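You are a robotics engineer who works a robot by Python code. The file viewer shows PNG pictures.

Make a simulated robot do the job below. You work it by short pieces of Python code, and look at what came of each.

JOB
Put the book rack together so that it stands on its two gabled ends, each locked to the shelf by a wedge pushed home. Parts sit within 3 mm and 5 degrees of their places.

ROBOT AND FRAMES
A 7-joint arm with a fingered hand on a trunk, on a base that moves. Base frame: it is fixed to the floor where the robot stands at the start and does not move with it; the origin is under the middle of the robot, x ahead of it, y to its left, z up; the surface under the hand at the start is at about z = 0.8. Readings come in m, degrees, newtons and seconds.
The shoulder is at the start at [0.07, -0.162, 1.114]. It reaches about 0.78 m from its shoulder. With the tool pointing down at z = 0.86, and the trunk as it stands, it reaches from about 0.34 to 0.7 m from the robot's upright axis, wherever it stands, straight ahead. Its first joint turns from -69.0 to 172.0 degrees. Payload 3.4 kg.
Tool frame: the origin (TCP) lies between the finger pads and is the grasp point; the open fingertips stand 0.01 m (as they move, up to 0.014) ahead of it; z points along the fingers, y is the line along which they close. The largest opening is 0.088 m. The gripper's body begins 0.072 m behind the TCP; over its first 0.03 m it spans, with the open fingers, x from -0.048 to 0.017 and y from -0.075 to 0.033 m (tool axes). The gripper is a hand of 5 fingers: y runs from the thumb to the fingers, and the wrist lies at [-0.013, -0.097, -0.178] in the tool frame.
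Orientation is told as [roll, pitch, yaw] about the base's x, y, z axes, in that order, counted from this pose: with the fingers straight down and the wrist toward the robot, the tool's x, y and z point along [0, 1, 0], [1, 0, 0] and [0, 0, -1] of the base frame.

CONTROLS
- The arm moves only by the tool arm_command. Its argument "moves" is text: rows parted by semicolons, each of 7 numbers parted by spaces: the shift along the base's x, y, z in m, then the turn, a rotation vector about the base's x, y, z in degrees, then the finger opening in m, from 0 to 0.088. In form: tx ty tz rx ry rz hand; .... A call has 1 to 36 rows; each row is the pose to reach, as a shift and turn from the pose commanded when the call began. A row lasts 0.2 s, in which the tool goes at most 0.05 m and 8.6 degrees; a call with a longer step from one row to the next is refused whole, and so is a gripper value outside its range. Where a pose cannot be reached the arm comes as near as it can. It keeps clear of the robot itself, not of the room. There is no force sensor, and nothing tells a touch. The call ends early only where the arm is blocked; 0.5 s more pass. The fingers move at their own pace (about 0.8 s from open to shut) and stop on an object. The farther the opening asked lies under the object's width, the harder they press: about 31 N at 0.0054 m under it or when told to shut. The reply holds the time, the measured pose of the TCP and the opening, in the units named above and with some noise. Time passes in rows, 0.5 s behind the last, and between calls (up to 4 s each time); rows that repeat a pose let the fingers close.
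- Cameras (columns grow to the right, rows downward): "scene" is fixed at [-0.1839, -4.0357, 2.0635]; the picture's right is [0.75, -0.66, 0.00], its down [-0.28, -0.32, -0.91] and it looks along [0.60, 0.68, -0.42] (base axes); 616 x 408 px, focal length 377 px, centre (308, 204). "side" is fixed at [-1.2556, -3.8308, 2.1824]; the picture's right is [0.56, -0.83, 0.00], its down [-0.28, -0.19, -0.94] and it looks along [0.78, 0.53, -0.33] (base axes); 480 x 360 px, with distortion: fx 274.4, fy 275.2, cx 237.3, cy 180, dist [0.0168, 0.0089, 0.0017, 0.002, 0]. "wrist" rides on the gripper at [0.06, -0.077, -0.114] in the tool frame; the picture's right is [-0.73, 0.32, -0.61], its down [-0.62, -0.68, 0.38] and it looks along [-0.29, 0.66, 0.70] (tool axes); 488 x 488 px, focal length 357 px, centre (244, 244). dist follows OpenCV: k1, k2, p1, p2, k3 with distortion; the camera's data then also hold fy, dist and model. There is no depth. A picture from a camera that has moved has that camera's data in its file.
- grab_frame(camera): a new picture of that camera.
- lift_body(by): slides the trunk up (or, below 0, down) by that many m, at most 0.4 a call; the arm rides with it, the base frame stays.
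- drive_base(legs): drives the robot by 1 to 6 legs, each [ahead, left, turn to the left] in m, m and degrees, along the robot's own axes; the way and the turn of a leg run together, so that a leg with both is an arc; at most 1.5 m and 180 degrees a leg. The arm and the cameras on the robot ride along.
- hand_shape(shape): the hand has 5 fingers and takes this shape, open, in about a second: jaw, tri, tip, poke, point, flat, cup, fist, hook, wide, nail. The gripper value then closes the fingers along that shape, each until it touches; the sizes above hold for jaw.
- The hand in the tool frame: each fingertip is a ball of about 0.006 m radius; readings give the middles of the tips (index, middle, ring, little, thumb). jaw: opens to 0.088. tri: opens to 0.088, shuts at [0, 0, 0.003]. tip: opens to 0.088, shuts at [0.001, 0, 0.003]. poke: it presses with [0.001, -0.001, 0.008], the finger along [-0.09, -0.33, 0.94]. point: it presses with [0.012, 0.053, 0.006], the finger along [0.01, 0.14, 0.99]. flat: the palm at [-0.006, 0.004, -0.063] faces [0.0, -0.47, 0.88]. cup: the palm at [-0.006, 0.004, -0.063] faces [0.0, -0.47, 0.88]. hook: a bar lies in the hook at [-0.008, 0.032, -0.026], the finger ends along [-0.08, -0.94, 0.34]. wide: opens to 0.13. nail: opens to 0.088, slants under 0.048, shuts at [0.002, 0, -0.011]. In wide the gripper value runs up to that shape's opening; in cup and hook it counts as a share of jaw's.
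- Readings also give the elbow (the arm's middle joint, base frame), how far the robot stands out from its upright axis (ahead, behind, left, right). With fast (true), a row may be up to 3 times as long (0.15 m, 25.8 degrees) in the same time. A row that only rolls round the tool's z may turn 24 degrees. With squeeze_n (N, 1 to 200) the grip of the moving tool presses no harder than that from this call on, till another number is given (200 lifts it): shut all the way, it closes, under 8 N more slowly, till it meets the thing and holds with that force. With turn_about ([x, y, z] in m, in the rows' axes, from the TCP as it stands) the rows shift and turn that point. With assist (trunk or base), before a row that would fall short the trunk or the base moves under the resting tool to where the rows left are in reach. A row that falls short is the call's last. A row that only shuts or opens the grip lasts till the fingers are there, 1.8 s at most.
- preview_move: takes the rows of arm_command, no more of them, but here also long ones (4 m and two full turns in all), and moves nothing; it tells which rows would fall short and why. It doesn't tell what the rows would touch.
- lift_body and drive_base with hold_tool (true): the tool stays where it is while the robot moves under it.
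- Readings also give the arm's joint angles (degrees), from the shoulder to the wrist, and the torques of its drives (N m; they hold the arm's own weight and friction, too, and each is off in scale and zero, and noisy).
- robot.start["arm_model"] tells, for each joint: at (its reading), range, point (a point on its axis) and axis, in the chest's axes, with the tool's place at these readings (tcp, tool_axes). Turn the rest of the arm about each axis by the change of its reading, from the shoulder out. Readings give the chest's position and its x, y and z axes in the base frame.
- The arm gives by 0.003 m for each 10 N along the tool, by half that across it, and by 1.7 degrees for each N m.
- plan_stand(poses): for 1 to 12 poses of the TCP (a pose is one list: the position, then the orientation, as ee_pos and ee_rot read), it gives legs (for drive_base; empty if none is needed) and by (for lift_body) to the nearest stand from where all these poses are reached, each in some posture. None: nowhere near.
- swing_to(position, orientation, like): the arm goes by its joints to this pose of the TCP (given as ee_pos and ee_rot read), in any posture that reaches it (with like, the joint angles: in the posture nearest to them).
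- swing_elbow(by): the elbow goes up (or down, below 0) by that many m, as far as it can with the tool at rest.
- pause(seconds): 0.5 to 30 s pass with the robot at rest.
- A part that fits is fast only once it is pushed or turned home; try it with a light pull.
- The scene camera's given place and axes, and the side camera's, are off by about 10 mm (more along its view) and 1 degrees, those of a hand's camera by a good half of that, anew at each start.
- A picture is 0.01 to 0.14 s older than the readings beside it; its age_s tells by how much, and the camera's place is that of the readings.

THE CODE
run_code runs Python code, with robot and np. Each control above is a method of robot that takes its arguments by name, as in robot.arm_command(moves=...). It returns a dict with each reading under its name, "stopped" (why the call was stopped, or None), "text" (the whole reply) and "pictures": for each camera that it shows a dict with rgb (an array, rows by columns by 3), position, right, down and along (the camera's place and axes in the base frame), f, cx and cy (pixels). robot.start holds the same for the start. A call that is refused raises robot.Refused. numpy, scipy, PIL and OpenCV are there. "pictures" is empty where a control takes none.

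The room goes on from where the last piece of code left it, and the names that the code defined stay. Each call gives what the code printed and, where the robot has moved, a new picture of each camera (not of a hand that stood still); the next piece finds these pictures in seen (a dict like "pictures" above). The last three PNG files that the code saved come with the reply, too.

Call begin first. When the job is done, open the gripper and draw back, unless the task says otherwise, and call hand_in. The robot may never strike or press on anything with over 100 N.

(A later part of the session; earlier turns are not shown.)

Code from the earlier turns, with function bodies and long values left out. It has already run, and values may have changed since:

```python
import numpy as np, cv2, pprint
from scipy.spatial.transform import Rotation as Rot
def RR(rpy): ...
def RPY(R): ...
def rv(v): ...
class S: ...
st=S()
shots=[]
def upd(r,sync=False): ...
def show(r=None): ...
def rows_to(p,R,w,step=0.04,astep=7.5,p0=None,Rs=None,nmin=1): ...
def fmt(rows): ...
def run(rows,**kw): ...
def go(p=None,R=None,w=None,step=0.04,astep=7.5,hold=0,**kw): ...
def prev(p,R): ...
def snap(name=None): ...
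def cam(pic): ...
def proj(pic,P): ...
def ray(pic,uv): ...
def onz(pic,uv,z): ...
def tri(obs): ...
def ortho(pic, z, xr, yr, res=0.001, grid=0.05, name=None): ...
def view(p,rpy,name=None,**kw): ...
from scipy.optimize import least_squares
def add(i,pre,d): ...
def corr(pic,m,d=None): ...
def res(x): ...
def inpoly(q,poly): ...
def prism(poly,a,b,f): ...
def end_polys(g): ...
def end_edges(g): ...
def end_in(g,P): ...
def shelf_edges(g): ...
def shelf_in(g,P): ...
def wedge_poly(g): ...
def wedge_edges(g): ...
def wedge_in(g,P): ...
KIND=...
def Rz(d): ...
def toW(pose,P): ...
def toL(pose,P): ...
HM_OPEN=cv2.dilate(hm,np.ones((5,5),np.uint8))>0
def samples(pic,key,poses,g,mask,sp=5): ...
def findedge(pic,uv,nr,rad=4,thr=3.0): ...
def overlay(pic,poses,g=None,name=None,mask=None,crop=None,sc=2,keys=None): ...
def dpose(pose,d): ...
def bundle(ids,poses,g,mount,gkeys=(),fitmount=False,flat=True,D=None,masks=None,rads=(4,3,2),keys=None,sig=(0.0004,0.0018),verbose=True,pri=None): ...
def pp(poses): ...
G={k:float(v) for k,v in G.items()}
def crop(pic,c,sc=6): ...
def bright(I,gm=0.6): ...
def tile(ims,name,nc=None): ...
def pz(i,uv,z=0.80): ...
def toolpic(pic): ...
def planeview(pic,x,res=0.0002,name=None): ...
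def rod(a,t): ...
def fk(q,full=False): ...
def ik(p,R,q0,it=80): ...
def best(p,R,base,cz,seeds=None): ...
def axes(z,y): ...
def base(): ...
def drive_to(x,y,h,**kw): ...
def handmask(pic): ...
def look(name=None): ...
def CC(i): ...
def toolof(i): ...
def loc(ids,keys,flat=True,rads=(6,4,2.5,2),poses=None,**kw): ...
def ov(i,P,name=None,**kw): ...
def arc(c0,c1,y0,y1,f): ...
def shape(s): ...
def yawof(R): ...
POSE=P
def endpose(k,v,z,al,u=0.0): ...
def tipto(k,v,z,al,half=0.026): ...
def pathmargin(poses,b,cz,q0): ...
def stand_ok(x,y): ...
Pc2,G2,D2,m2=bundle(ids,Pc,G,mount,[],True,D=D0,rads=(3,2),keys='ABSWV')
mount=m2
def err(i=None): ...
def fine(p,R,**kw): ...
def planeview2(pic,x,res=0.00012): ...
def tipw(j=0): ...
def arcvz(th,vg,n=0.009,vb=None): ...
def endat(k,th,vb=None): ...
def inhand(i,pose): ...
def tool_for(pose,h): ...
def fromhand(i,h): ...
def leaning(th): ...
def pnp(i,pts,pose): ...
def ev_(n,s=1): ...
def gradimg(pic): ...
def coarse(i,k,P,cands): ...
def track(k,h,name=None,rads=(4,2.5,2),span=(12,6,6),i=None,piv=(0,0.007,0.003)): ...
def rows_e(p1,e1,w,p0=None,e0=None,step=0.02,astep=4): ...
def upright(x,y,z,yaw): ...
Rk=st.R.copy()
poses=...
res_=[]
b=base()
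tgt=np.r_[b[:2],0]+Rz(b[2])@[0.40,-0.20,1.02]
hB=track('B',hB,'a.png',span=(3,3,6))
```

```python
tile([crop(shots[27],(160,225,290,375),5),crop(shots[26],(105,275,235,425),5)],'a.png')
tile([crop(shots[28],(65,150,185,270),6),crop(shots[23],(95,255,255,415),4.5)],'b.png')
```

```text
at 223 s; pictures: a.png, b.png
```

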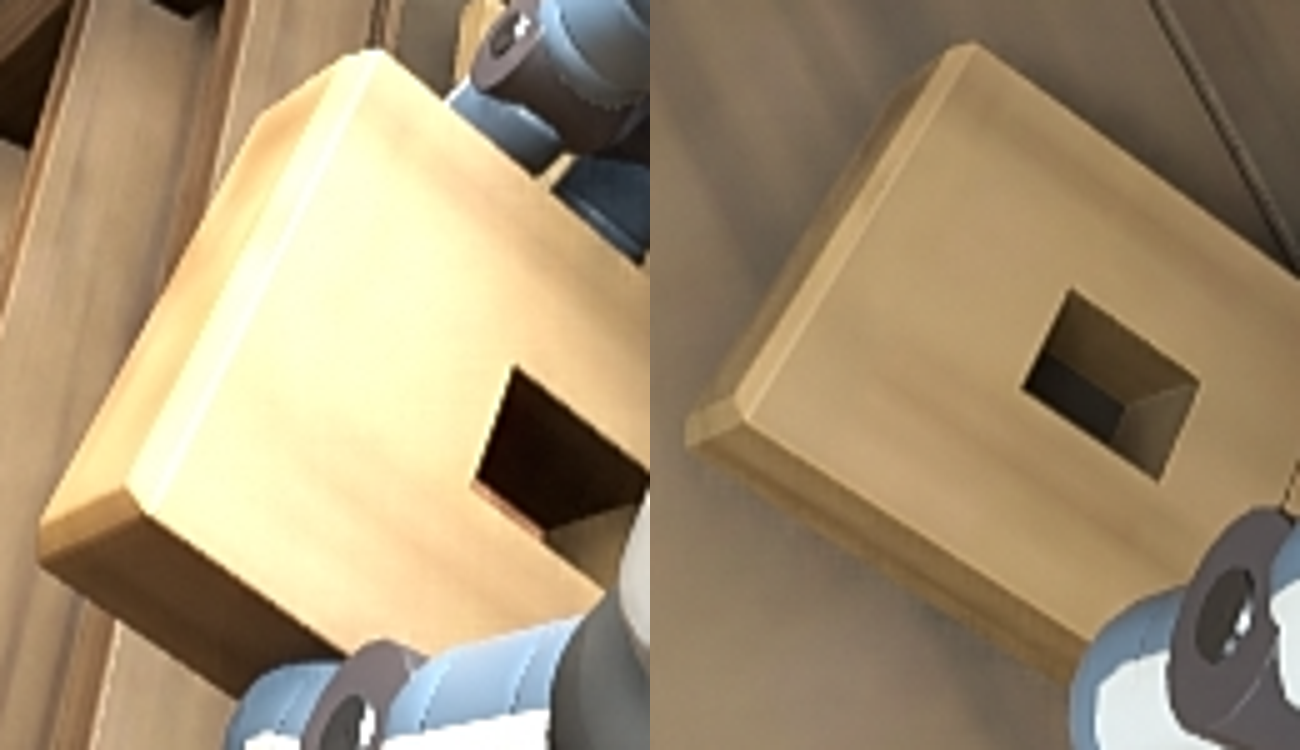

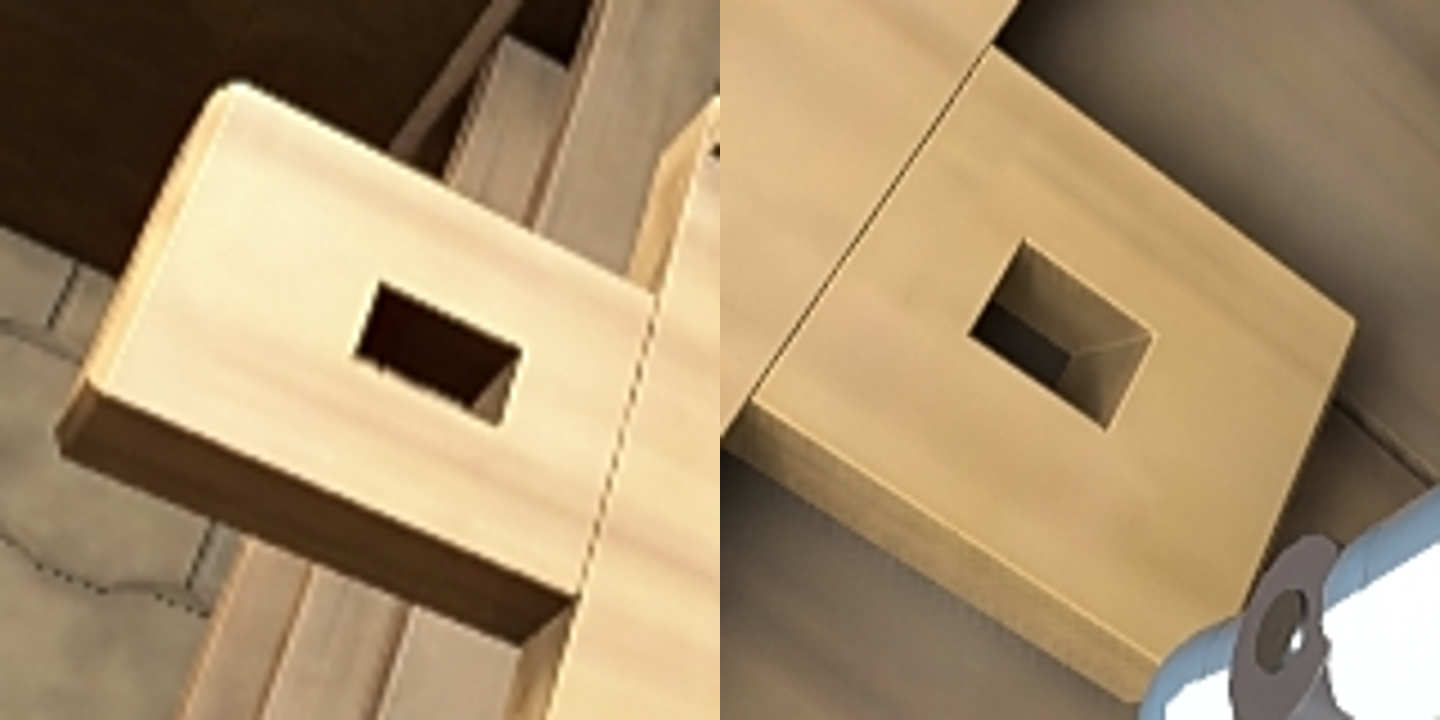

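```python
def TP(n,g,s):
    L=g['sL'];T=g['sT'];tw=g['tw'];y2=L+g['tl']-g['tc'];y3=L+g['tl'];c=g['ti'];h=g['hw']
    x={'n':-1,'f':1}[n[-1]]
    d=dict(t2=(tw,y2,T),b2=(tw,y2,0),t3=(tw-c,y3,T-c),b3=(tw-c,y3,c),t0=(tw,L,T),b0=(tw,L,0),so=(h,L+g['h1'],T),si=(h,L+g['h0'],T),sob=(h,L+g['h1b'],0),sib=(h,L+g['h0b'],0))[n[:-1]]
    return np.array([x*d[0],s*d[1],d[2]])
pk={27:((160,225),5,0,1,dict(t2n=(150,515),t2f=(382,50),t3n=(128,487),t3f=(342,57),b3n=(42,521),b3f=(258,118),b2n=(38,560),son=(472,484),sof=(515,366))),
 26:((105,275),5,650,1,dict(t2n=(745,421),t2f=(976,42),t3n=(735,396),t3f=(950,48),b3n=(690,414),b2n=(688,445),son=(1022,387),sof=(1072,288),sif=(1200,383),sin=(1160,482),sobf=(1041,365))),
 23:((95,255),4.5,720,-1,dict(t0n=(754,401),t0f=(993,44),t2f=(1357,321),sin=(968,334),sif=(1024,239),sof=(1155,334),son=(1107,431),sobf=(1073,357))),
 28:((65,150),6,0,1,dict(t2n=(102,391),b2n=(65,456),t0n=(580,594),b0n=(520,645),t0f=(656,299),t2f=(242,82),son=(354,356),sof=(380,281),sif=(522,351),sin=(501,425)))}
pk[26][4].pop('sobf'); pk[26][4]['sibf']=(1125,407)
p0={26:(np.array([0.6402,0.352,0.801]),Rz(25.85)),23:(np.array([0.5545,0.3324,0.801]),Rz(1.39)),28:POSE['S']}
p_,R_=toolof(27); p0[27]=(p_-Rz(71.4)@[0,0.188,0.012],Rz(71.4))
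gk=['sT','tl','tc','ti','hw','h0','h1','h1b','h0b']; g0=dict(G); g0.update(ti=0.002,h0b=0.016,tw=0.025,sT=0.018)
def r_(x):
    g=dict(g0); g.update({k:g0[k]+x[j] for j,k in enumerate(gk)}); r=[]
    for a,(i,(o,s,off,sg,d)) in enumerate(pk.items()):
        dd=x[len(gk)+6*a:len(gk)+6*a+6]; ps=dpose(p0[i],dd)
        for n,uv in d.items(): r+=list((proj(CC(i),toW(ps,TP(n,g,sg)))[0]-(np.array(o)+(np.array(uv)-[off,0])/s))/0.3)
        r+=list(dd[3:5]/(0.05 if i==27 else 0.003))
    return np.array(r)
s=least_squares(r_,np.zeros(len(gk)+24),x_scale=1e-3,loss='soft_l1'); print(np.sqrt(np.mean(s.fun**2)))
sd=np.sqrt(np.diag(np.linalg.inv(s.jac.T@s.jac)))
print({k:(round((g0[k]+s.x[j])*1000,2),round(sd[j]*1000,2)) for j,k in enumerate(gk)}); print(s.x[len(gk):].reshape(-1,6))
```

```text
0.9256365120627
{'sT': (np.float64(17.68), np.float64(0.25)), 'tl': (np.float64(62.2), np.float64(0.26)), 'tc': (np.float64(1.94), np.float64(0.11)), 'ti': (np.float64(1.97), np.float64(0.09)), 'hw': (np.float64(6.43), np.float64(0.07)), 'h0': (np.float64(15.69), np.float64(0.17)), 'h1': (np.float64(35.65), np.float64(0.2)), 'h1b': (np.float64(33.53), np.float64(0.27)), 'h0b': (np.float64(15.8), np.float64(0.3))}
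[[-0.0001  0.0037 -0.0045  0.0156  0.0162  0.0134]
 [ 0.002  -0.0008 -0.002   0.0012 -0.001  -0.0032]
 [-0.001  -0.001  -0.0003  0.0017 -0.0003  0.003 ]
 [ 0.0014  0.0032 -0.0038 -0.0008 -0.0003  0.002 ]]
at 223 s; pictures: none, as the robot has not moved
```

```python
G.update(sT=0.018,tl=0.062,tc=0.002,tw=0.025,hw=0.0064,h0=0.0159,h1=0.0356,h1b=0.0334,sL=0.15,sW=0.065,lw=0.012,lh=0.022)
_se=shelf_edges
def shelf_edges2(g):
    E=list(_se(g)); tw,T=g['tw'],g['sT']
    for s in(-1,1):
        y2=s*(g['sL']+g['tl']-g['tc']); q=[(-tw,y2,0),(tw,y2,0),(tw,y2,T),(-tw,y2,T)]
        E+=[(q[i],q[(i+1)%4]) for i in range(4)]
        E.append(((-tw,s*g['sL'],T),(tw,s*g['sL'],T)))
    return np.array(E)
def shelf_in2(g,P):
    x,y,z=abs(P[...,0]),abs(P[...,1]),P[...,2]; o=y-(g['sL']+g['tl']-g['tc'])
    return shelf_in(g,P)&~((o>0)&((x>g['tw']-o)|(z<o)|(z>g['sT']-o)))
KIND['S']=(shelf_edges2,shelf_in2)
POSE['S']=loc([28,29],['S'],rads=(3,2))['S']; print(loc.D)
def end_on(S,d,side=1,dx=0,dz=0,lean=0,yaw=0):
    # d: gap between the end's inner face and the shoulder; turns are about the mortise's inner mouth
    Q=S[1]@Rz(0 if side==1 else 180); m=S[0]+Q@[dx,G['sL']+d,0.009+dz]; R=Q@Rz(yaw)@rv([90+lean,0,0])
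    return m-R@[0,0.054,0.009],R
def rel(S,B,side=1):
    Q=S[1]@Rz(0 if side==1 else 180); m=Q.T@(toW(B,np.array([0,0.054,0.009]))-S[0])-[0,G['sL'],0.009]
    a=np.degrees(Rot.from_matrix(Q.T@B[1]@rv([-90,0,0])).as_rotvec())
    print('  mouth: side %.2f gap %.2f up %.2f mm | lean %.2f roll %.2f yaw %.2f'%(*(m*1000),*a)); return m,a
p,R=tool_for(end_on(POSE['S'],0.095,dz=0.03),hB); print(p,RPY(R))
rows=rows_to([0.25,0.30,1.0],R,0.0,step=0.03,astep=4); rows+=rows_to(p,R,0.0,step=0.02,p0=rows[-1][0],Rs=R)
t=robot.preview_move(moves=fmt(rows))['text']; print(t[:300])
if t.startswith('every'):
    run(rows+rows[-1:]*2); show(); hB=track('B',hB,'a.png',span=(3,3,4.5)); rel(POSE['S'],POSE['B'])
```

```text
S [0.5087 0.2609 0.8015] [-0.    0.   86.58]
[[-0.0001 -0.0003 -0.0001 -0.0008  0.0013  0.0009]
 [ 0.0001  0.0003  0.0001  0.0019 -0.0005 -0.0011]]
[0.2536 0.2771 0.9306] [   1.5517    0.7959 -176.1941]
every row is in reach
fingertips at the last pose, as now bent (base frame): [[0.242, 0.27, 0.927], [0.242, 0.284, 0.926], [0.243, 0.298, 0.93], [0.244, 0.311, 0.941], [0.267, 0.277, 0.928]]
t 225.0 pos [0.2515, 0.2762, 0.9305] rot [1.4, 0.6, -176.0] w 0.0057 stopped None
  J [50.3, 64.4, -112.0, 110.0, 91.6, -20.9, -67.2] T [7.29, 5.54, 3.28, 2.66, 0.18, 0.14, 0.06] cmd [0.2536 0.2771 0.9306] [   1.6    0.8 -176.2]
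shot 64
B [0.2546 0.275  0.7868] [90.13 -0.12 87.31]
 score 11.5 TCP in part [ 0.0008  0.1444 -0.0014] turn in hand [ 0.18  0.09 -0.64] tips [[-0.0059, 0.1404, -0.0119], [0.0089, 0.1406, -0.0124], [0.0026, 0.1414, 0.0121]]
  mouth: side -1.10 gap 95.35 up 30.33 mm | lean 0.14 roll -0.12 yaw 0.73
at 225 s; pictures: scene, wrist, side, a.png
```

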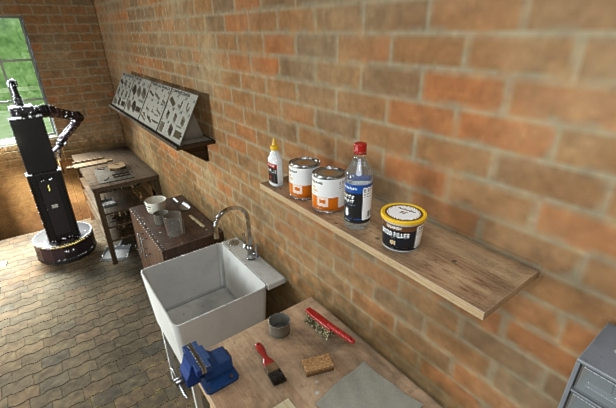

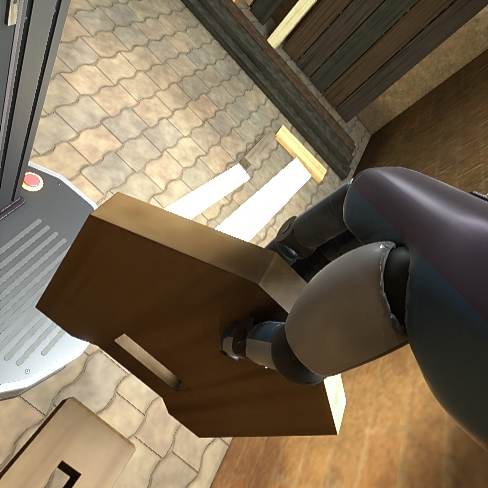

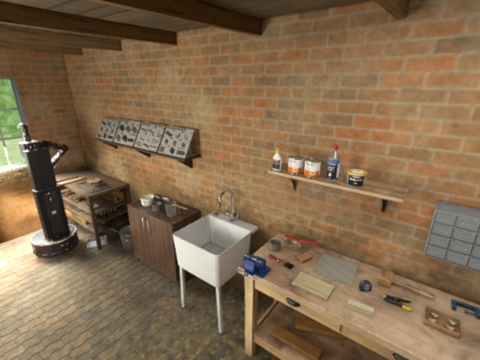

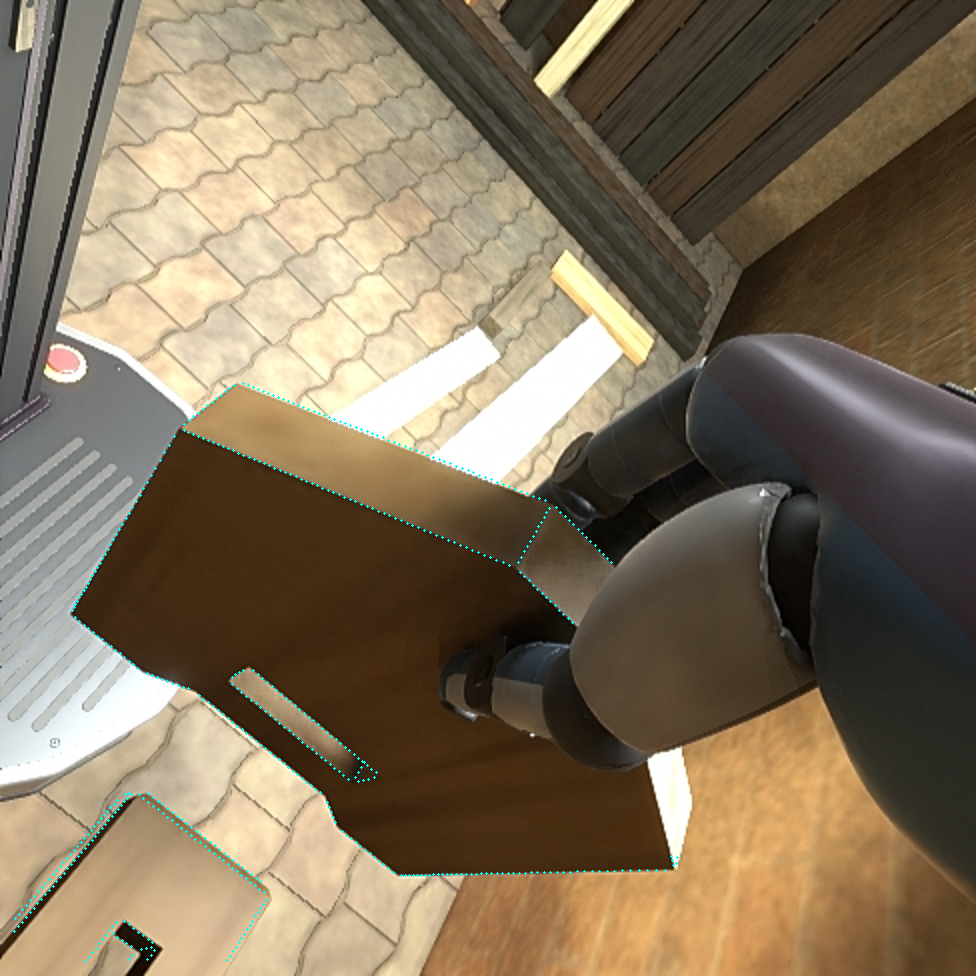

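```python
Gn=dict(G); Gn.update(eW=0.075,ef=0.045,eg=0.0285,en=0.018,eh=0.135,eH=0.175,et=0.014,mw=0.0255,m0=0.0445,m1=0.0635)
ek=['eT','ef','eg','en','eh','eH','et','mw','m0','m1']
Pst={'B':upright(0.5591,-0.1925,0.8076,-6.26)}
P1,g1,D1,_=bundle([52,53,54,55],Pst,Gn,mount,ek,flat=False,rads=(3,2,1.5)); pp(P1); print({k:round(g1[k]*1000,2) for k in ek},bundle.sd[6:16]*1000)
for g_ in (G,Gn):
    P1,g1,D1,_=bundle([52,53,54,55],Pst,g_,mount,flat=False,rads=(3,2,1.5)); pp(P1)
    for i in (63,64):
        P1,g1,D1,_=bundle([i],{'B':fromhand(i,hB)},g_,mount,flat=False,rads=(3,2,1.5),sig=(1e-5,1e-5),verbose=False); print(i,toL(inhand(i,P1['B']),np.zeros(3)),toW(inhand(i,P1['B']),np.array([0,0.054,0.009])),bundle.sd[:6]*1000)
Pc={k:Pc2[k] for k in 'AB'}
P1,g1,D1,_=bundle([6,7,8,9,10,11,30,31],Pc,Gn,mount,ek+['eW'],rads=(3,2,1.5)); pp(P1); print({k:round(g1[k]*1000,2) for k in ek+['eW']})
```

```text
rad 3 n 870 rms 0.259
rad 2 n 873 rms 0.233
rad 1.5 n 869 rms 0.222
B [ 0.5594 -0.1926  0.8069] [90.05 -0.18 -6.27]
{'eT': np.float64(17.7), 'ef': np.float64(44.61), 'eg': np.float64(28.1), 'en': np.float64(18.52), 'eh': np.float64(135.71), 'eH': np.float64(175.76), 'et': np.float64(13.82), 'mw': np.float64(25.4), 'm0': np.float64(45.48), 'm1': np.float64(64.22)} [0.0505 0.6185 0.6126 0.3502 0.5246 0.5764 0.1091 0.127  0.4002 0.424 ]
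rad 3 n 863 rms 0.385
rad 2 n 870 rms 0.379
rad 1.5 n 866 rms 0.376
B [ 0.5592 -0.1925  0.8078] [90.06 -0.14 -6.26]
63 [ 0.0008  0.1441 -0.0015] [-0.0002 -0.0091  0.0903] [0.0646 0.1103 0.1127 1.1153 0.7094 0.7704]
64 [ 0.0007  0.1444 -0.0014] [-0.0003 -0.0092  0.0905] [0.0704 0.1176 0.1732 1.177  0.7381 0.9348]
rad 3 n 870 rms 0.355
rad 2 n 875 rms 0.342
rad 1.5 n 867 rms 0.337
B [ 0.5594 -0.1924  0.8072] [89.99 -0.11 -6.24]
63 [ 0.0006  0.1447 -0.0012] [-0.0005 -0.0089  0.0908] [0.0643 0.1107 0.1124 1.1233 0.7064 0.7734]
64 [ 0.0005  0.1451 -0.001 ] [-0.0005 -0.009   0.0911] [0.0681 0.1164 0.1673 1.1961 0.7406 0.9124]
rad 3 n 2161 rms 0.34
rad 2 n 2163 rms 0.308
rad 1.5 n 2159 rms 0.305
A [0.6884 0.0035 0.8324] [ -0.01  -0.   173.1 ]
B [ 0.6615 -0.2189  0.8324] [  0.01  -0.01 173.09]
{'eT': np.float64(18.11), 'ef': np.float64(44.38), 'eg': np.float64(28.39), 'en': np.float64(17.98), 'eh': np.float64(134.83), 'eH': np.float64(174.75), 'et': np.float64(13.92), 'mw': np.float64(25.3), 'm0': np.float64(44.65), 'm1': np.float64(63.37), 'eW': np.float64(74.66)}
at 225 s; pictures: none, as the robot has not moved
```

```python
G.update(eW=0.07485,eT=0.01785,ef=0.0446,eg=0.0283,en=0.018,eh=0.135,eH=0.175,et=0.0139,mw=0.0254,m0=0.0446,m1=0.0634)
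vs=[64]
def endto(d,side=1,k='B',h=None,step=0.01,hold=2,astep=3,**kw):
    return fine(*tool_for(end_on(POSE['S'],d,side,**kw),h or HH[k]),step=step,astep=astep,hold=hold)
HH={'B':hB}
endto(0.09,dz=0.085,step=0.02); endto(0.0,dz=0.10,step=0.02); HH['B']=track('B',HH['B'],span=(1.5,1.5,3)); vs.append(len(shots)-1); PB={vs[-1]:POSE['B']}
endto(0.09,dz=0.085,step=0.02)
endto(0.080,dz=0.0,step=0.02); HH['B']=track('B',HH['B'],span=(1.5,1.5,3)); vs.append(len(shots)-1); PB[vs[-1]]=POSE['B']
PB[64]=fromhand(64,hB)
def mask_part(i,k,pose):
    # hide what lies behind a held part
    o,m=end_polys(G); V=np.array([(x,y,z) for x,y in o for z in(-0.009,0.009)]); uv=proj(CC(i),toW(pose,V))
    M=np.zeros((488,488),np.uint8); n=len(o)
    for a in (0,1): cv2.fillPoly(M,[uv[a::2].round().astype(np.int32)],1)
    for j in range(n): cv2.fillPoly(M,[uv[[2*j,2*j+1,(2*j+3)%(2*n),(2*j+2)%(2*n)]].round().astype(np.int32)],1)
    return shots[i]['mask']|(cv2.dilate(M,np.ones((7,7),np.uint8))>0)
mk={i:mask_part(i,'B',PB[i]) for i in vs}
for i in vs:
    P=loc([i],['S'],poses={'S':POSE['S']},masks=mk,rads=(8,5,3,2)); print(toW(P['S'],np.array([0,0.212,0.009])))
P=loc(vs,['S'],poses={'S':POSE['S']},masks=mk,rads=(8,5,3,2)); print(loc.D*1000); POSE['S']=P['S']
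ov(vs[1],{'S':P['S'],'B':PB[vs[1]]},'a.png'); ov(vs[2],{'S':P['S'],'B':PB[vs[2]]},'b.png'); rel(POSE['S'],POSE['B'])
```

```text
shot 65
B [0.3478 0.2705 0.8545] [90.27 -0.53 84.91]
 score 11.4 TCP in part [ 0.0009  0.1446 -0.0016] turn in hand [-0.39 -0.16  1.38] tips [[-0.006, 0.1405, -0.0119], [0.0088, 0.1408, -0.0132], [0.003, 0.1416, 0.0118]]
shot 66
B [0.2689 0.276  0.7538] [90.31 -0.03 86.14]
 score 11.4 TCP in part [ 0.0006  0.1449 -0.0014] turn in hand [-0.08 -0.19  0.61] tips [[-0.0064, 0.1409, -0.0117], [0.0088, 0.1414, -0.0118], [0.0028, 0.1419, 0.012]]
S [0.5087 0.2606 0.8009] [-0.    0.   86.53]
[0.297  0.2734 0.8099]
S [0.5099 0.2624 0.8016] [ 0.   -0.   86.55]
[0.2983 0.2752 0.8106]
S [0.5102 0.2627 0.7998] [-0.   -0.   86.63]
[0.2986 0.2751 0.8088]
S [0.509  0.2622 0.8004] [-0.    0.   86.66]
[[ 0.2188  0.5483  0.0154  2.6936 -0.9277 -0.0581]
 [-0.2297 -0.2176 -0.2283 -1.5799  1.1068  0.6743]
 [ 0.0111 -0.3306  0.2129 -1.1408  0.2034 -0.0752]]
  mouth: side -0.40 gap 81.23 up -1.68 mm | lean 0.31 roll -0.03 yaw -0.52
at 232 s; pictures: scene, wrist, side, a.png, b.png
```

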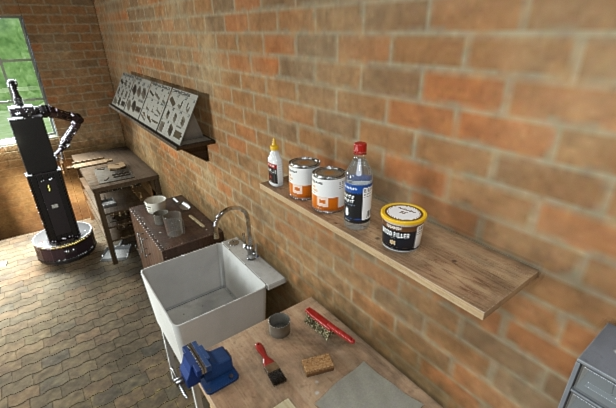

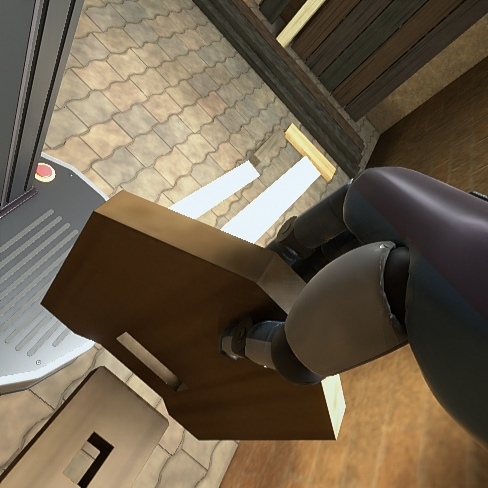

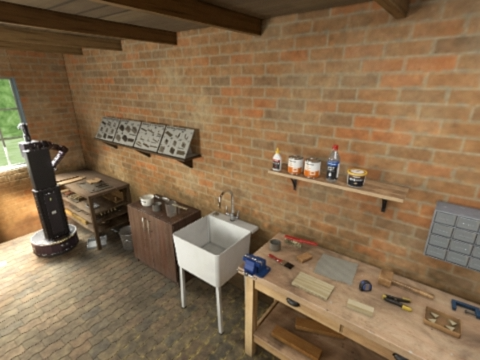

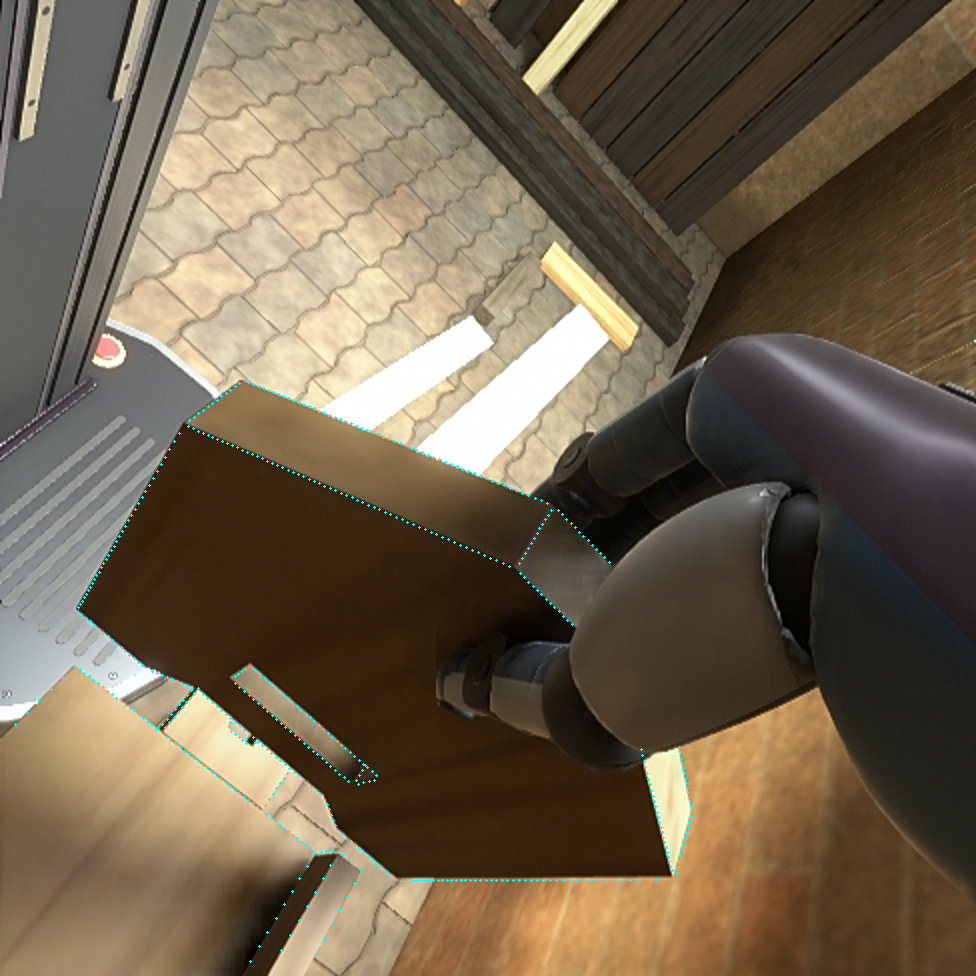

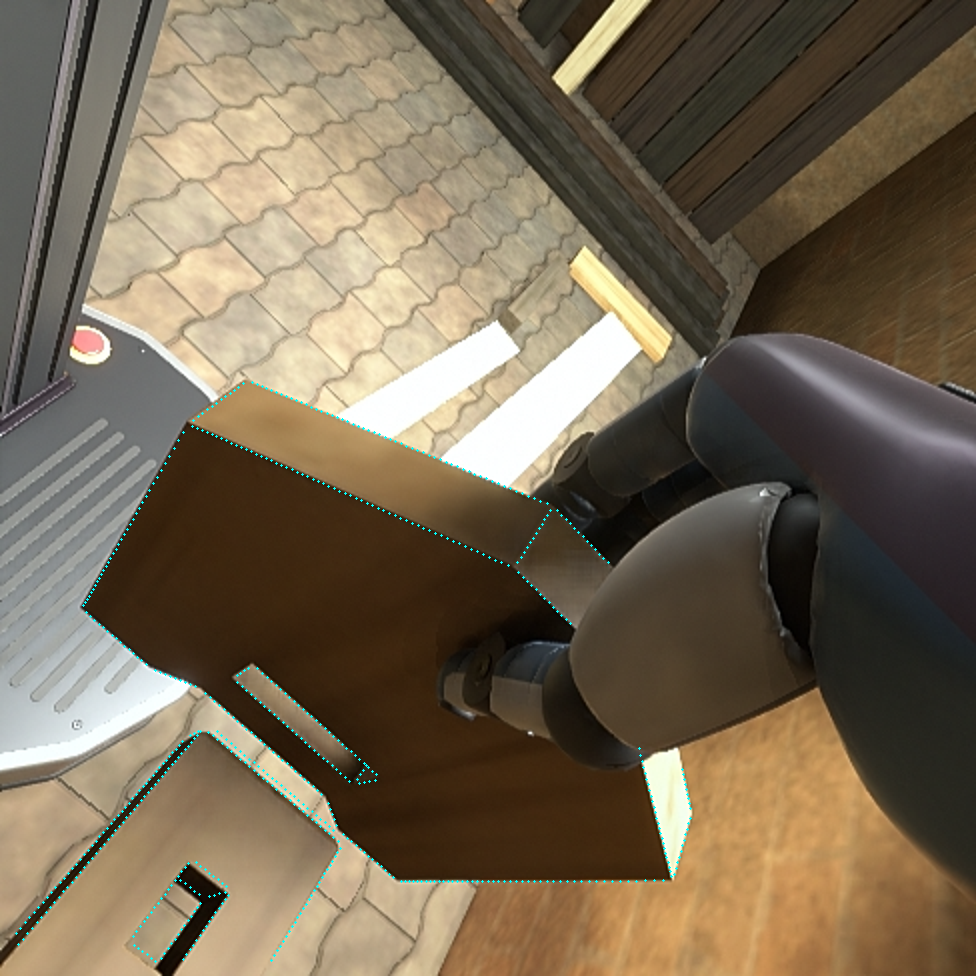

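```python
i=66
tile([bright(crop(shots[i],(0,340,190,488),4),0.8),ov(i,{'S':POSE['S'],'B':POSE['B']},crop=(0,340,190,488),sc=4)],'a.png')
```

```text
at 232 s; pictures: a.png
```

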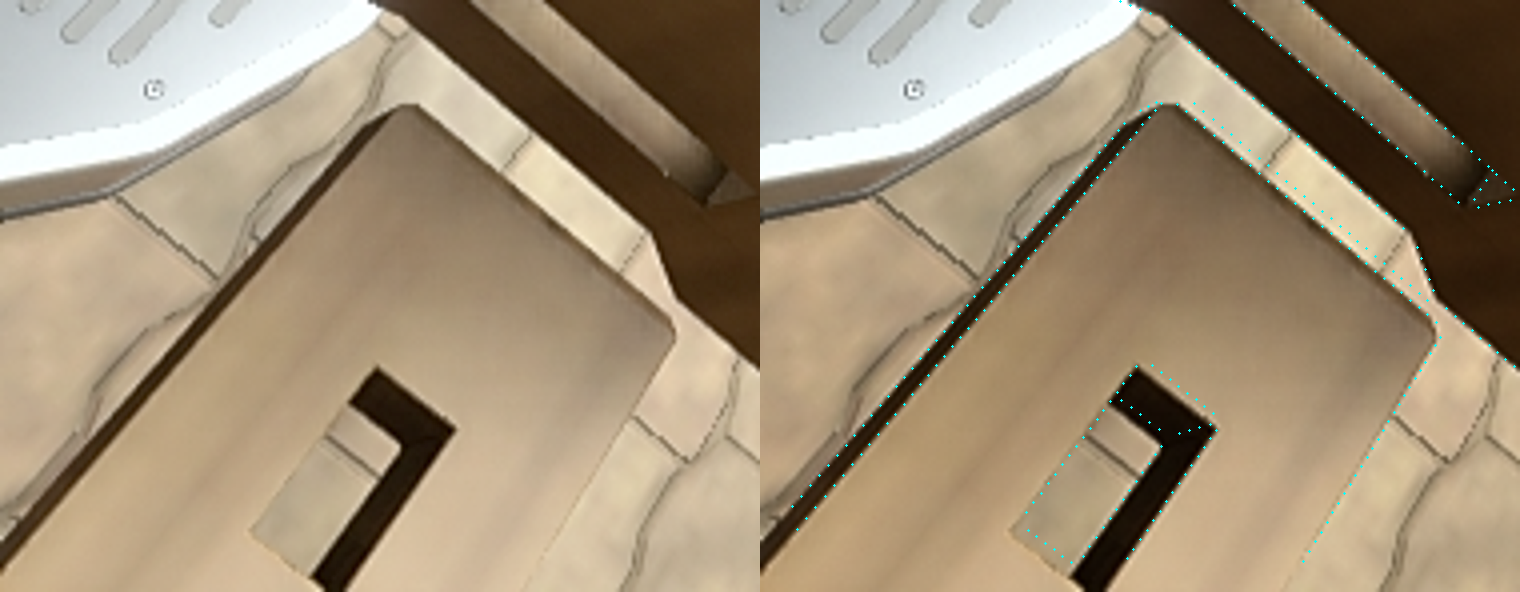

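```python
def bundle(ids,poses,g,mount,gkeys=(),fitmount=False,flat=True,D=None,masks=None,rads=(4,3,2),keys=None,sig=(0.0004,0.0018),verbose=True,pri=None):
    keys=list(keys or poses); poses=dict(poses); g=dict(g); mount=mount.copy(); D=np.zeros((len(ids),6)) if D is None else D.copy()
    for rad in rads:
        data=[]; cs_=0.4 if rad<=2 else rad*0.35
        for j,i in enumerate(ids):
            pc=corr(shots[i],mount,D[j]); mk=(masks or {}).get(i,shots[i].get('mask',HM_OPEN))
            for k in keys:
                idx,t,uv,nr=samples(pc,k,poses,g,mk,sp=3.5)
                if len(idx)==0: continue
                e,ok,w=findedge(pc,uv,nr,rad)
                # drop samples whose found edge is nearer to another model edge
                dv=e[:,None]-uv[None]; dn=np.abs((dv*nr[None]).sum(2)); dt=np.abs(dv[...,0]*nr[None,:,1]-dv[...,1]*nr[None,:,0])
                other=(idx[:,None]!=idx[None])&(np.abs(nr@nr.T)>0.95)&(dt<3)&(dn<np.diag(dn)[:,None])
                if rad<=2.5: ok&=~other.any(1)
                if ok.any(): data.append((j,k,idx[ok],t[ok],e[ok],nr[ok],w[ok]))
        nk=len(keys); ng=len(gkeys); E0={k:KIND[k][0](g) for k in keys}
        def unpack(x):
            P={k:dpose(poses[k],x[6*a:6*a+6]) for a,k in enumerate(keys)}; o=6*nk
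            g2=dict(g); g2.update({k:g[k]+x[o+a] for a,k in enumerate(gkeys)}); o+=ng
            DD=x[o:o+6*len(ids)].reshape(-1,6); o+=6*len(ids)
            return P,g2,DD,(x[o:o+6] if fitmount else mount)
        def res(x):
            P,g2,DD,m=unpack(x); cs=[corr(shots[i],m,DD[j]) for j,i in enumerate(ids)]
            Ew={k:toW(P[k],KIND[k][0](g2) if ng else E0[k]) for k in keys}; r=[]
            for j,k,idx,t,e,nr,w in data:
                X=Ew[k][idx,0]*(1-t[:,None])+Ew[k][idx,1]*t[:,None]
                z=((proj(cs[j],X)-e)*nr).sum(1)/cs_
                r.append(np.sign(z)*np.sqrt(np.log1p(z*z)*w)*0.6*cs_/0.4)
            r+=[(DD[:,:3]/sig[0]).ravel(),(DD[:,3:]/sig[1]).ravel(),x[6*nk:6*nk+ng]/0.003,x[:6*nk]/np.tile([.02]*3+[.2]*3,nk)]
            if fitmount: r+=[m[:3]/0.006,m[3:]/0.012]
            for k in keys:
                if flat is True or (flat and k in flat): r.append(P[k][1][2,:2]/0.0005)
            if pri: r.append(pri(P,g2,m))
            return np.concatenate(r)
        x0=np.r_[np.zeros(6*nk+ng),D.ravel(),mount if fitmount else []]
        sol=least_squares(res,x0,x_scale=1e-3,max_nfev=25)
        P,g,D,mount=unpack(sol.x); poses.update(P)
        n=sum(len(d[2]) for d in data); bundle.rms=np.sqrt(np.mean(sol.fun[:n]**2)); bundle.n=n
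        if verbose: print('rad',rad,'n',n,'rms',bundle.rms.round(3))
    bundle.sd=np.sqrt(np.diag(np.linalg.inv(sol.jac.T@sol.jac)))
    return poses,g,D,mount
for i in vs:
    P=loc([i],['S'],poses={'S':POSE['S']},masks=mk,rads=(6,5,4,3,2,2)); print(toW(P['S'],np.array([0,0.212,0.009])),bundle.rms,bundle.sd[:3])
P=loc(vs,['S'],poses={'S':POSE['S']},masks=mk,rads=(6,5,4,3,2,2)); print(loc.D*1000); POSE['S']=P['S']; print(toW(P['S'],np.array([0,0.212,0.009])))
i=66
tile([ov(64,{'S':POSE['S'],'B':PB[64]},crop=(0,340,190,488),sc=4),ov(i,{'S':POSE['S'],'B':POSE['B']},crop=(0,340,190,488),sc=4)],'a.png')
```

```text
S [0.5087 0.2625 0.8003] [-0.   -0.   86.52]
[0.297  0.2753 0.8093] 0.22348088202014235 [0.0006 0.0008 0.0007]
S [0.5099 0.2623 0.8016] [ 0.  -0.  86.5]
[0.2983 0.2753 0.8106] 0.39974173138627134 [0.0007 0.0008 0.0007]
S [0.5102 0.2626 0.7998] [-0.   -0.   86.62]
[0.2986 0.2751 0.8088] 0.32527028639009187 [0.0006 0.0007 0.0005]
S [0.5096 0.2626 0.8004] [-0.   -0.   86.59]
[[ 0.4029 -0.0095 -0.0423 -0.4186 -1.8195 -0.0737]
 [-0.0637 -0.0234 -0.2626 -0.4619  0.0125  0.1247]
 [-0.3396  0.0327  0.3049  0.3164  1.8188 -0.0292]]
[0.2979 0.2752 0.8094]
at 232 s; pictures: a.png
```

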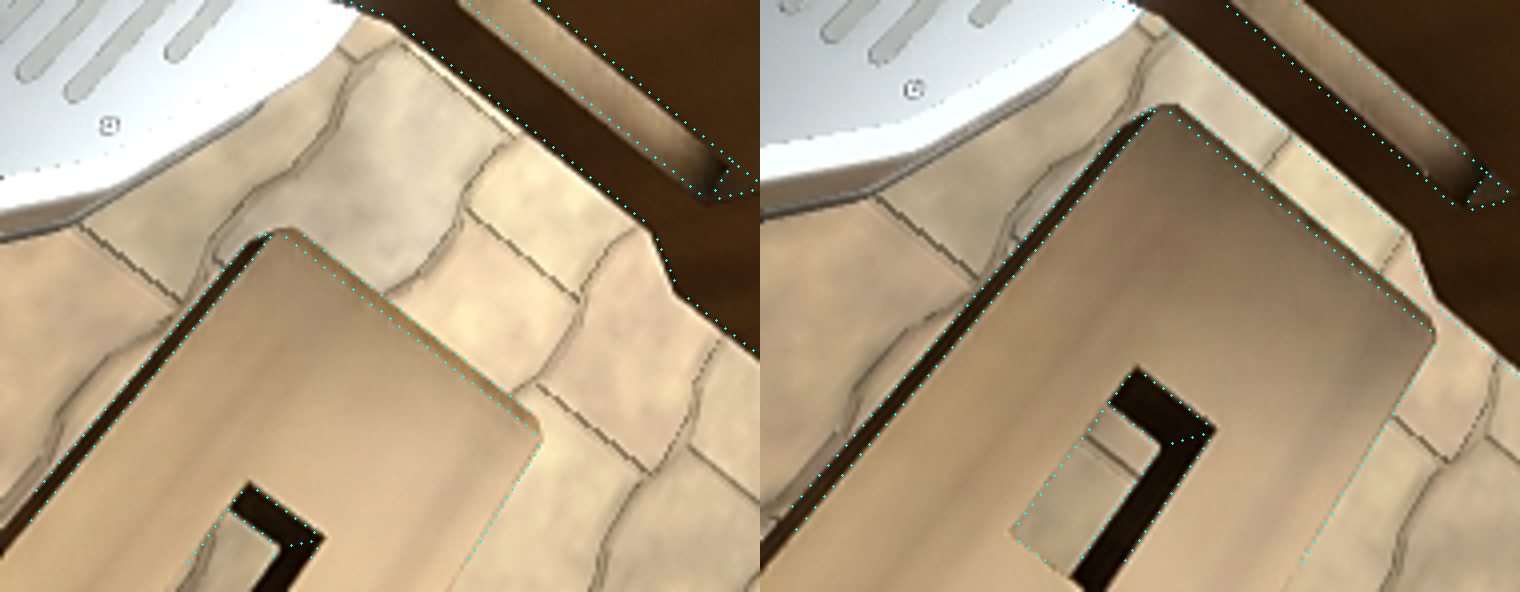

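```python
SZ=dict(z=0.8004,tip=None)
def both(k='B',side=1,name=None,span=(1.5,1.5,3),rads=(4,3,2,2),flat=('S',),zs=0.0005,crop=(0,300,244,488)):
    import io,contextlib
    with contextlib.redirect_stdout(io.StringIO()):
        HH[k]=track(k,HH[k],span=span); i=len(shots)-1
        P={k:POSE[k],'S':POSE['S']}; S0=POSE['S']
        pri=(lambda P,g,m:np.array([(P['S'][0][2]-SZ['z'])/zs])) if flat else (lambda P,g,m:np.degrees(Rot.from_matrix(P['S'][1]@SZ['R'].T).as_rotvec())[:2]/0.15)
        P=loc([i],[k,'S'],poses=P,flat=flat,rads=rads,pri=pri)
    m,a=rel(P['S'],P[k],side); HH[k]=inhand(i,dpose2(P[k],-loc.D[0],i))
    tp=np.array([0,side*0.2,0]); print('  shelf moved',(S0[1].T@(toW(P['S'],tp)-toW(S0,tp))*1000).round(2),'yaw %.2f'%yawof(P['S'][1]),'rms %.2f'%bundle.rms,'T',st.last['joint torques'][:4])
    POSE.update(P); both.m,both.a=m,a; both.i=i
    if name: tile([bright(globals()['crop'](shots[i],crop,3.2),0.8),ov(i,P,crop=crop,sc=3.2)],name)
    return m,a
def dpose2(pose,d,i):
    C=CC(i)['position']; Q=Rot.from_rotvec(d[3:]).as_matrix(); return (C+d[:3]+Q@(pose[0]-C),Q@pose[1])
def nudge(d,side=1,k='B',dx=0,dz=0,lean=0,yaw=0,rot=True,step=0.002,hold=2):
    tgt=end_on(POSE['S'],d,side,dx,dz,lean,yaw); cur=POSE[k]; mo=np.array([0,0.054,0.009])
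    Q=tgt[1]@cur[1].T if rot else np.eye(3); m0=toW(cur,mo); m1=toW(tgt,mo)
    return go(m1+Q@(st.p-m0),Q@st.R,step=step,astep=1.5,hold=hold)
both()
nudge(0.070,step=0.004); both()
nudge(0.067); both(name='a.png')
```

```text
mouth: side -1.05 gap 82.44 up -1.18 mm | lean 0.33 roll -0.03 yaw -0.49
  shelf moved [-0.05 -0.65 -0.22] yaw 86.63 rms 0.34 T [7.45, 5.16, 2.86, 2.28]
  mouth: side 0.78 gap 69.07 up 0.70 mm | lean -0.31 roll -0.21 yaw -0.62
  shelf moved [0.55 0.54 0.29] yaw 86.62 rms 0.37 T [7.13, 5.55, 3.05, 2.04]
  mouth: side -0.46 gap 66.86 up 0.01 mm | lean 0.11 roll 0.13 yaw 0.10
  shelf moved [-0.19  0.58  0.38] yaw 86.60 rms 0.37 T [6.57, 5.34, 3.21, 1.74]
at 234 s; pictures: scene, wrist, side, a.png
```

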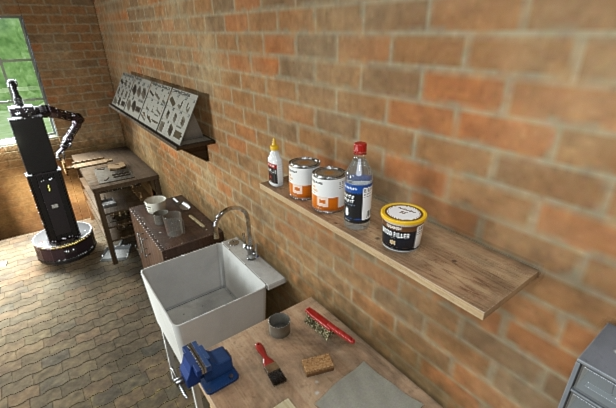

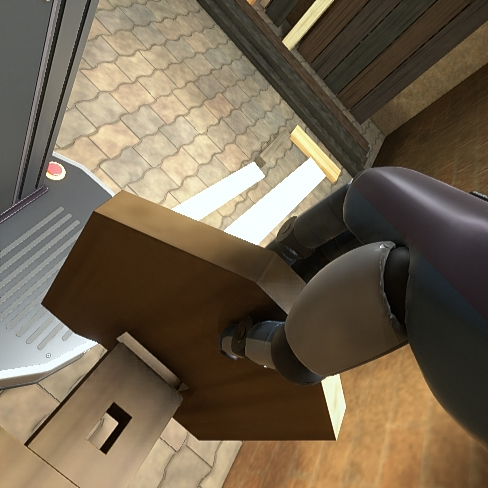

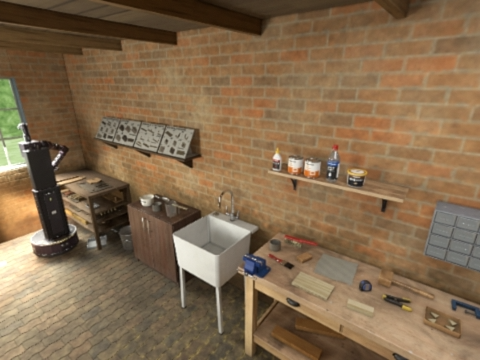

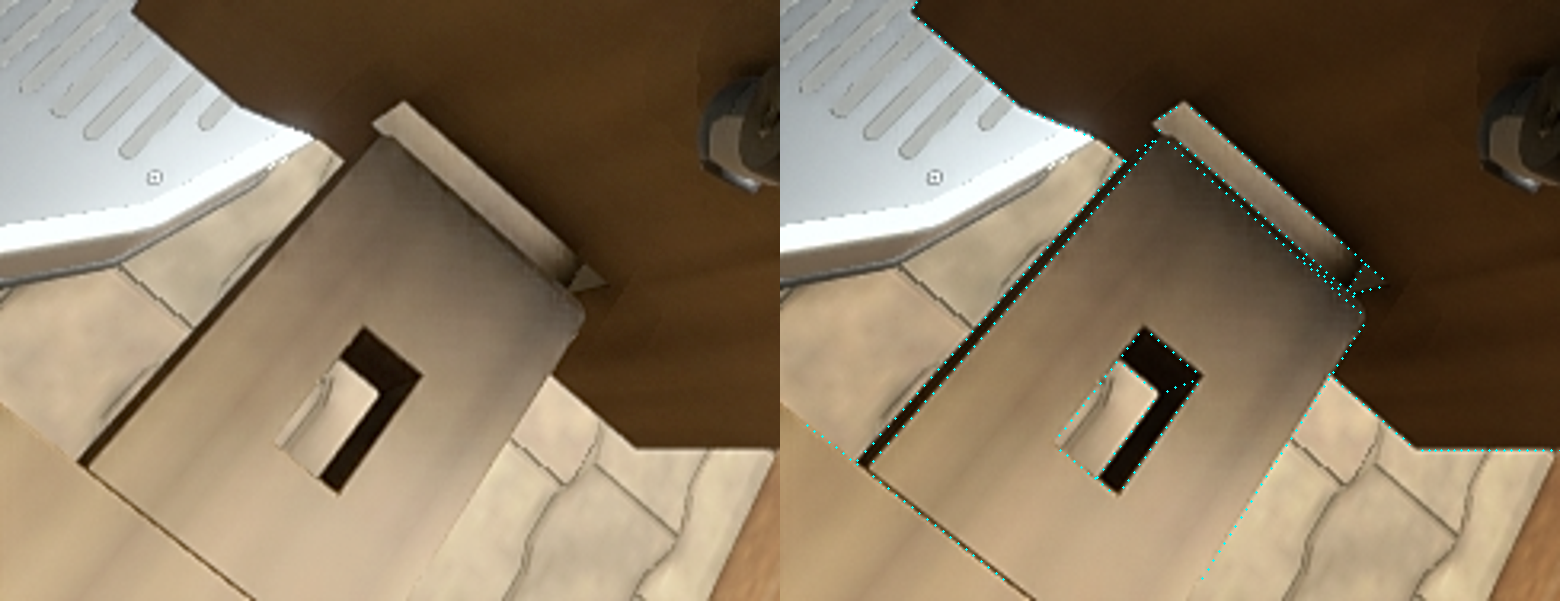

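```python
nudge(0.0635,dz=-0.0002,dx=-0.0001,rot=False); both()
m=both.m
if abs(m[0])<0.0007 and -0.0008<m[2]<0.0004:
    ax=POSE['S'][1][:,1]; go(st.p-ax*(m[1]-0.057),step=0.0015,hold=2); both(name='a.png')
```

```text
mouth: side 0.31 gap 64.00 up 0.16 mm | lean 0.21 roll 0.12 yaw 0.08
  shelf moved [-1.56 -0.67 -0.69] yaw 86.61 rms 0.36 T [6.79, 6.34, 3.2, 2.12]
  mouth: side -0.41 gap 60.77 up 0.05 mm | lean 2.17 roll 0.26 yaw 0.30
  shelf moved [1.74 1.13 0.51] yaw 86.49 rms 0.39 T [5.81, 7.16, 3.02, 0.98]
at 236 s; pictures: scene, wrist, side, a.png
```

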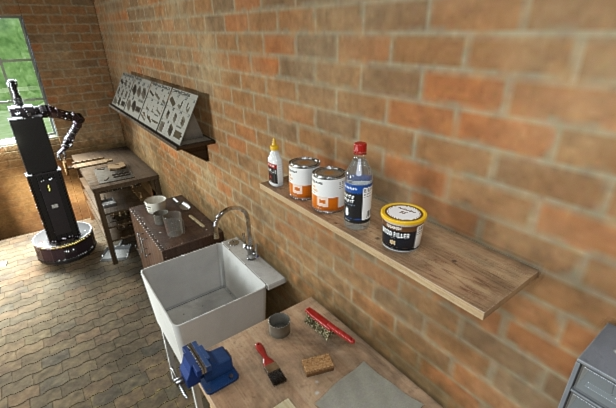

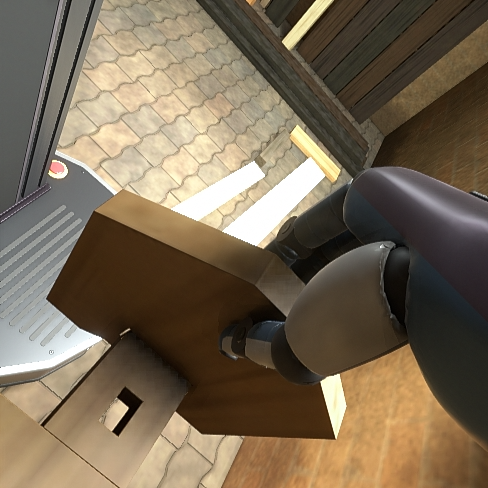

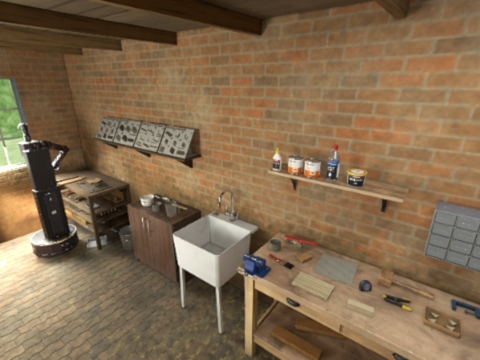

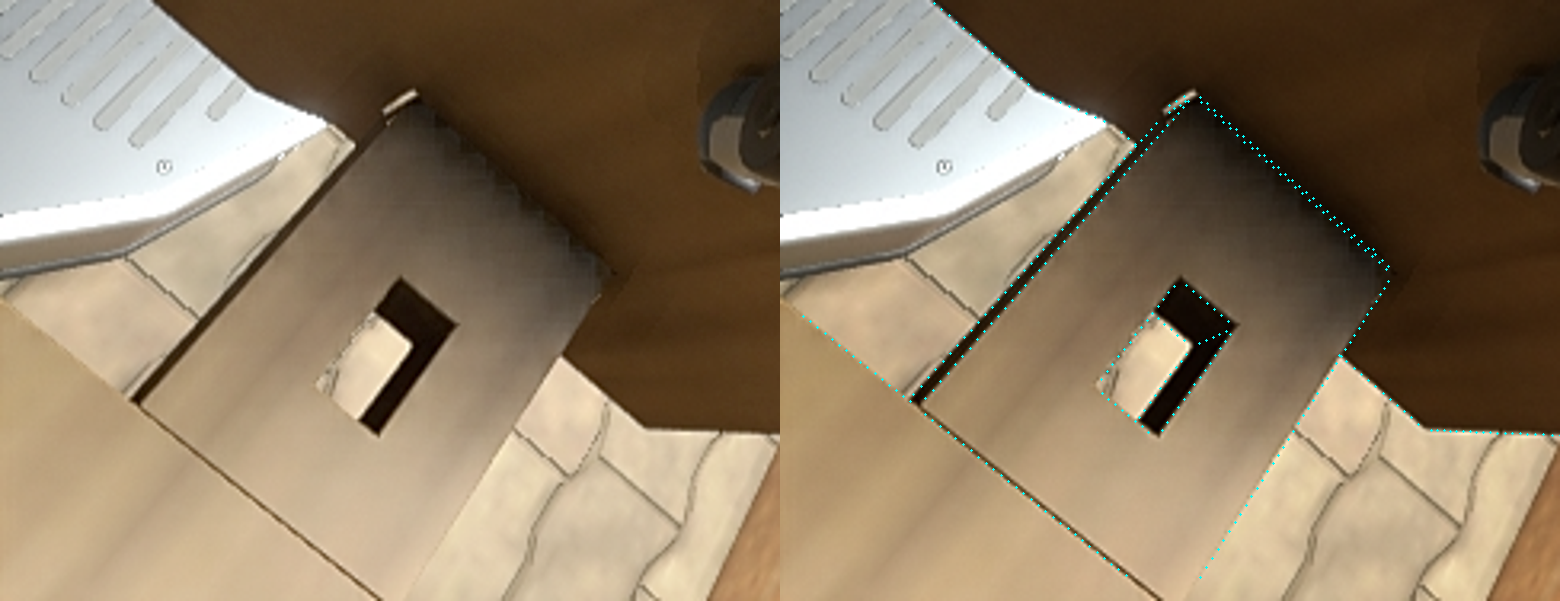

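```python
go(st.p+[0,0,-0.0007],hold=2); both(name='a.png'); print(err()[0],toolof(both.i)[0])
```

```text
mouth: side -0.01 gap 61.03 up -0.07 mm | lean 2.88 roll 0.18 yaw -0.08
  shelf moved [-0.75 -0.95  0.27] yaw 86.76 rms 0.38 T [5.47, 7.02, 2.86, 0.97]
[-0.0006 -0.0011  0.0023] [0.293  0.2761 0.9012]
at 237 s; pictures: scene, wrist, side, a.png
```

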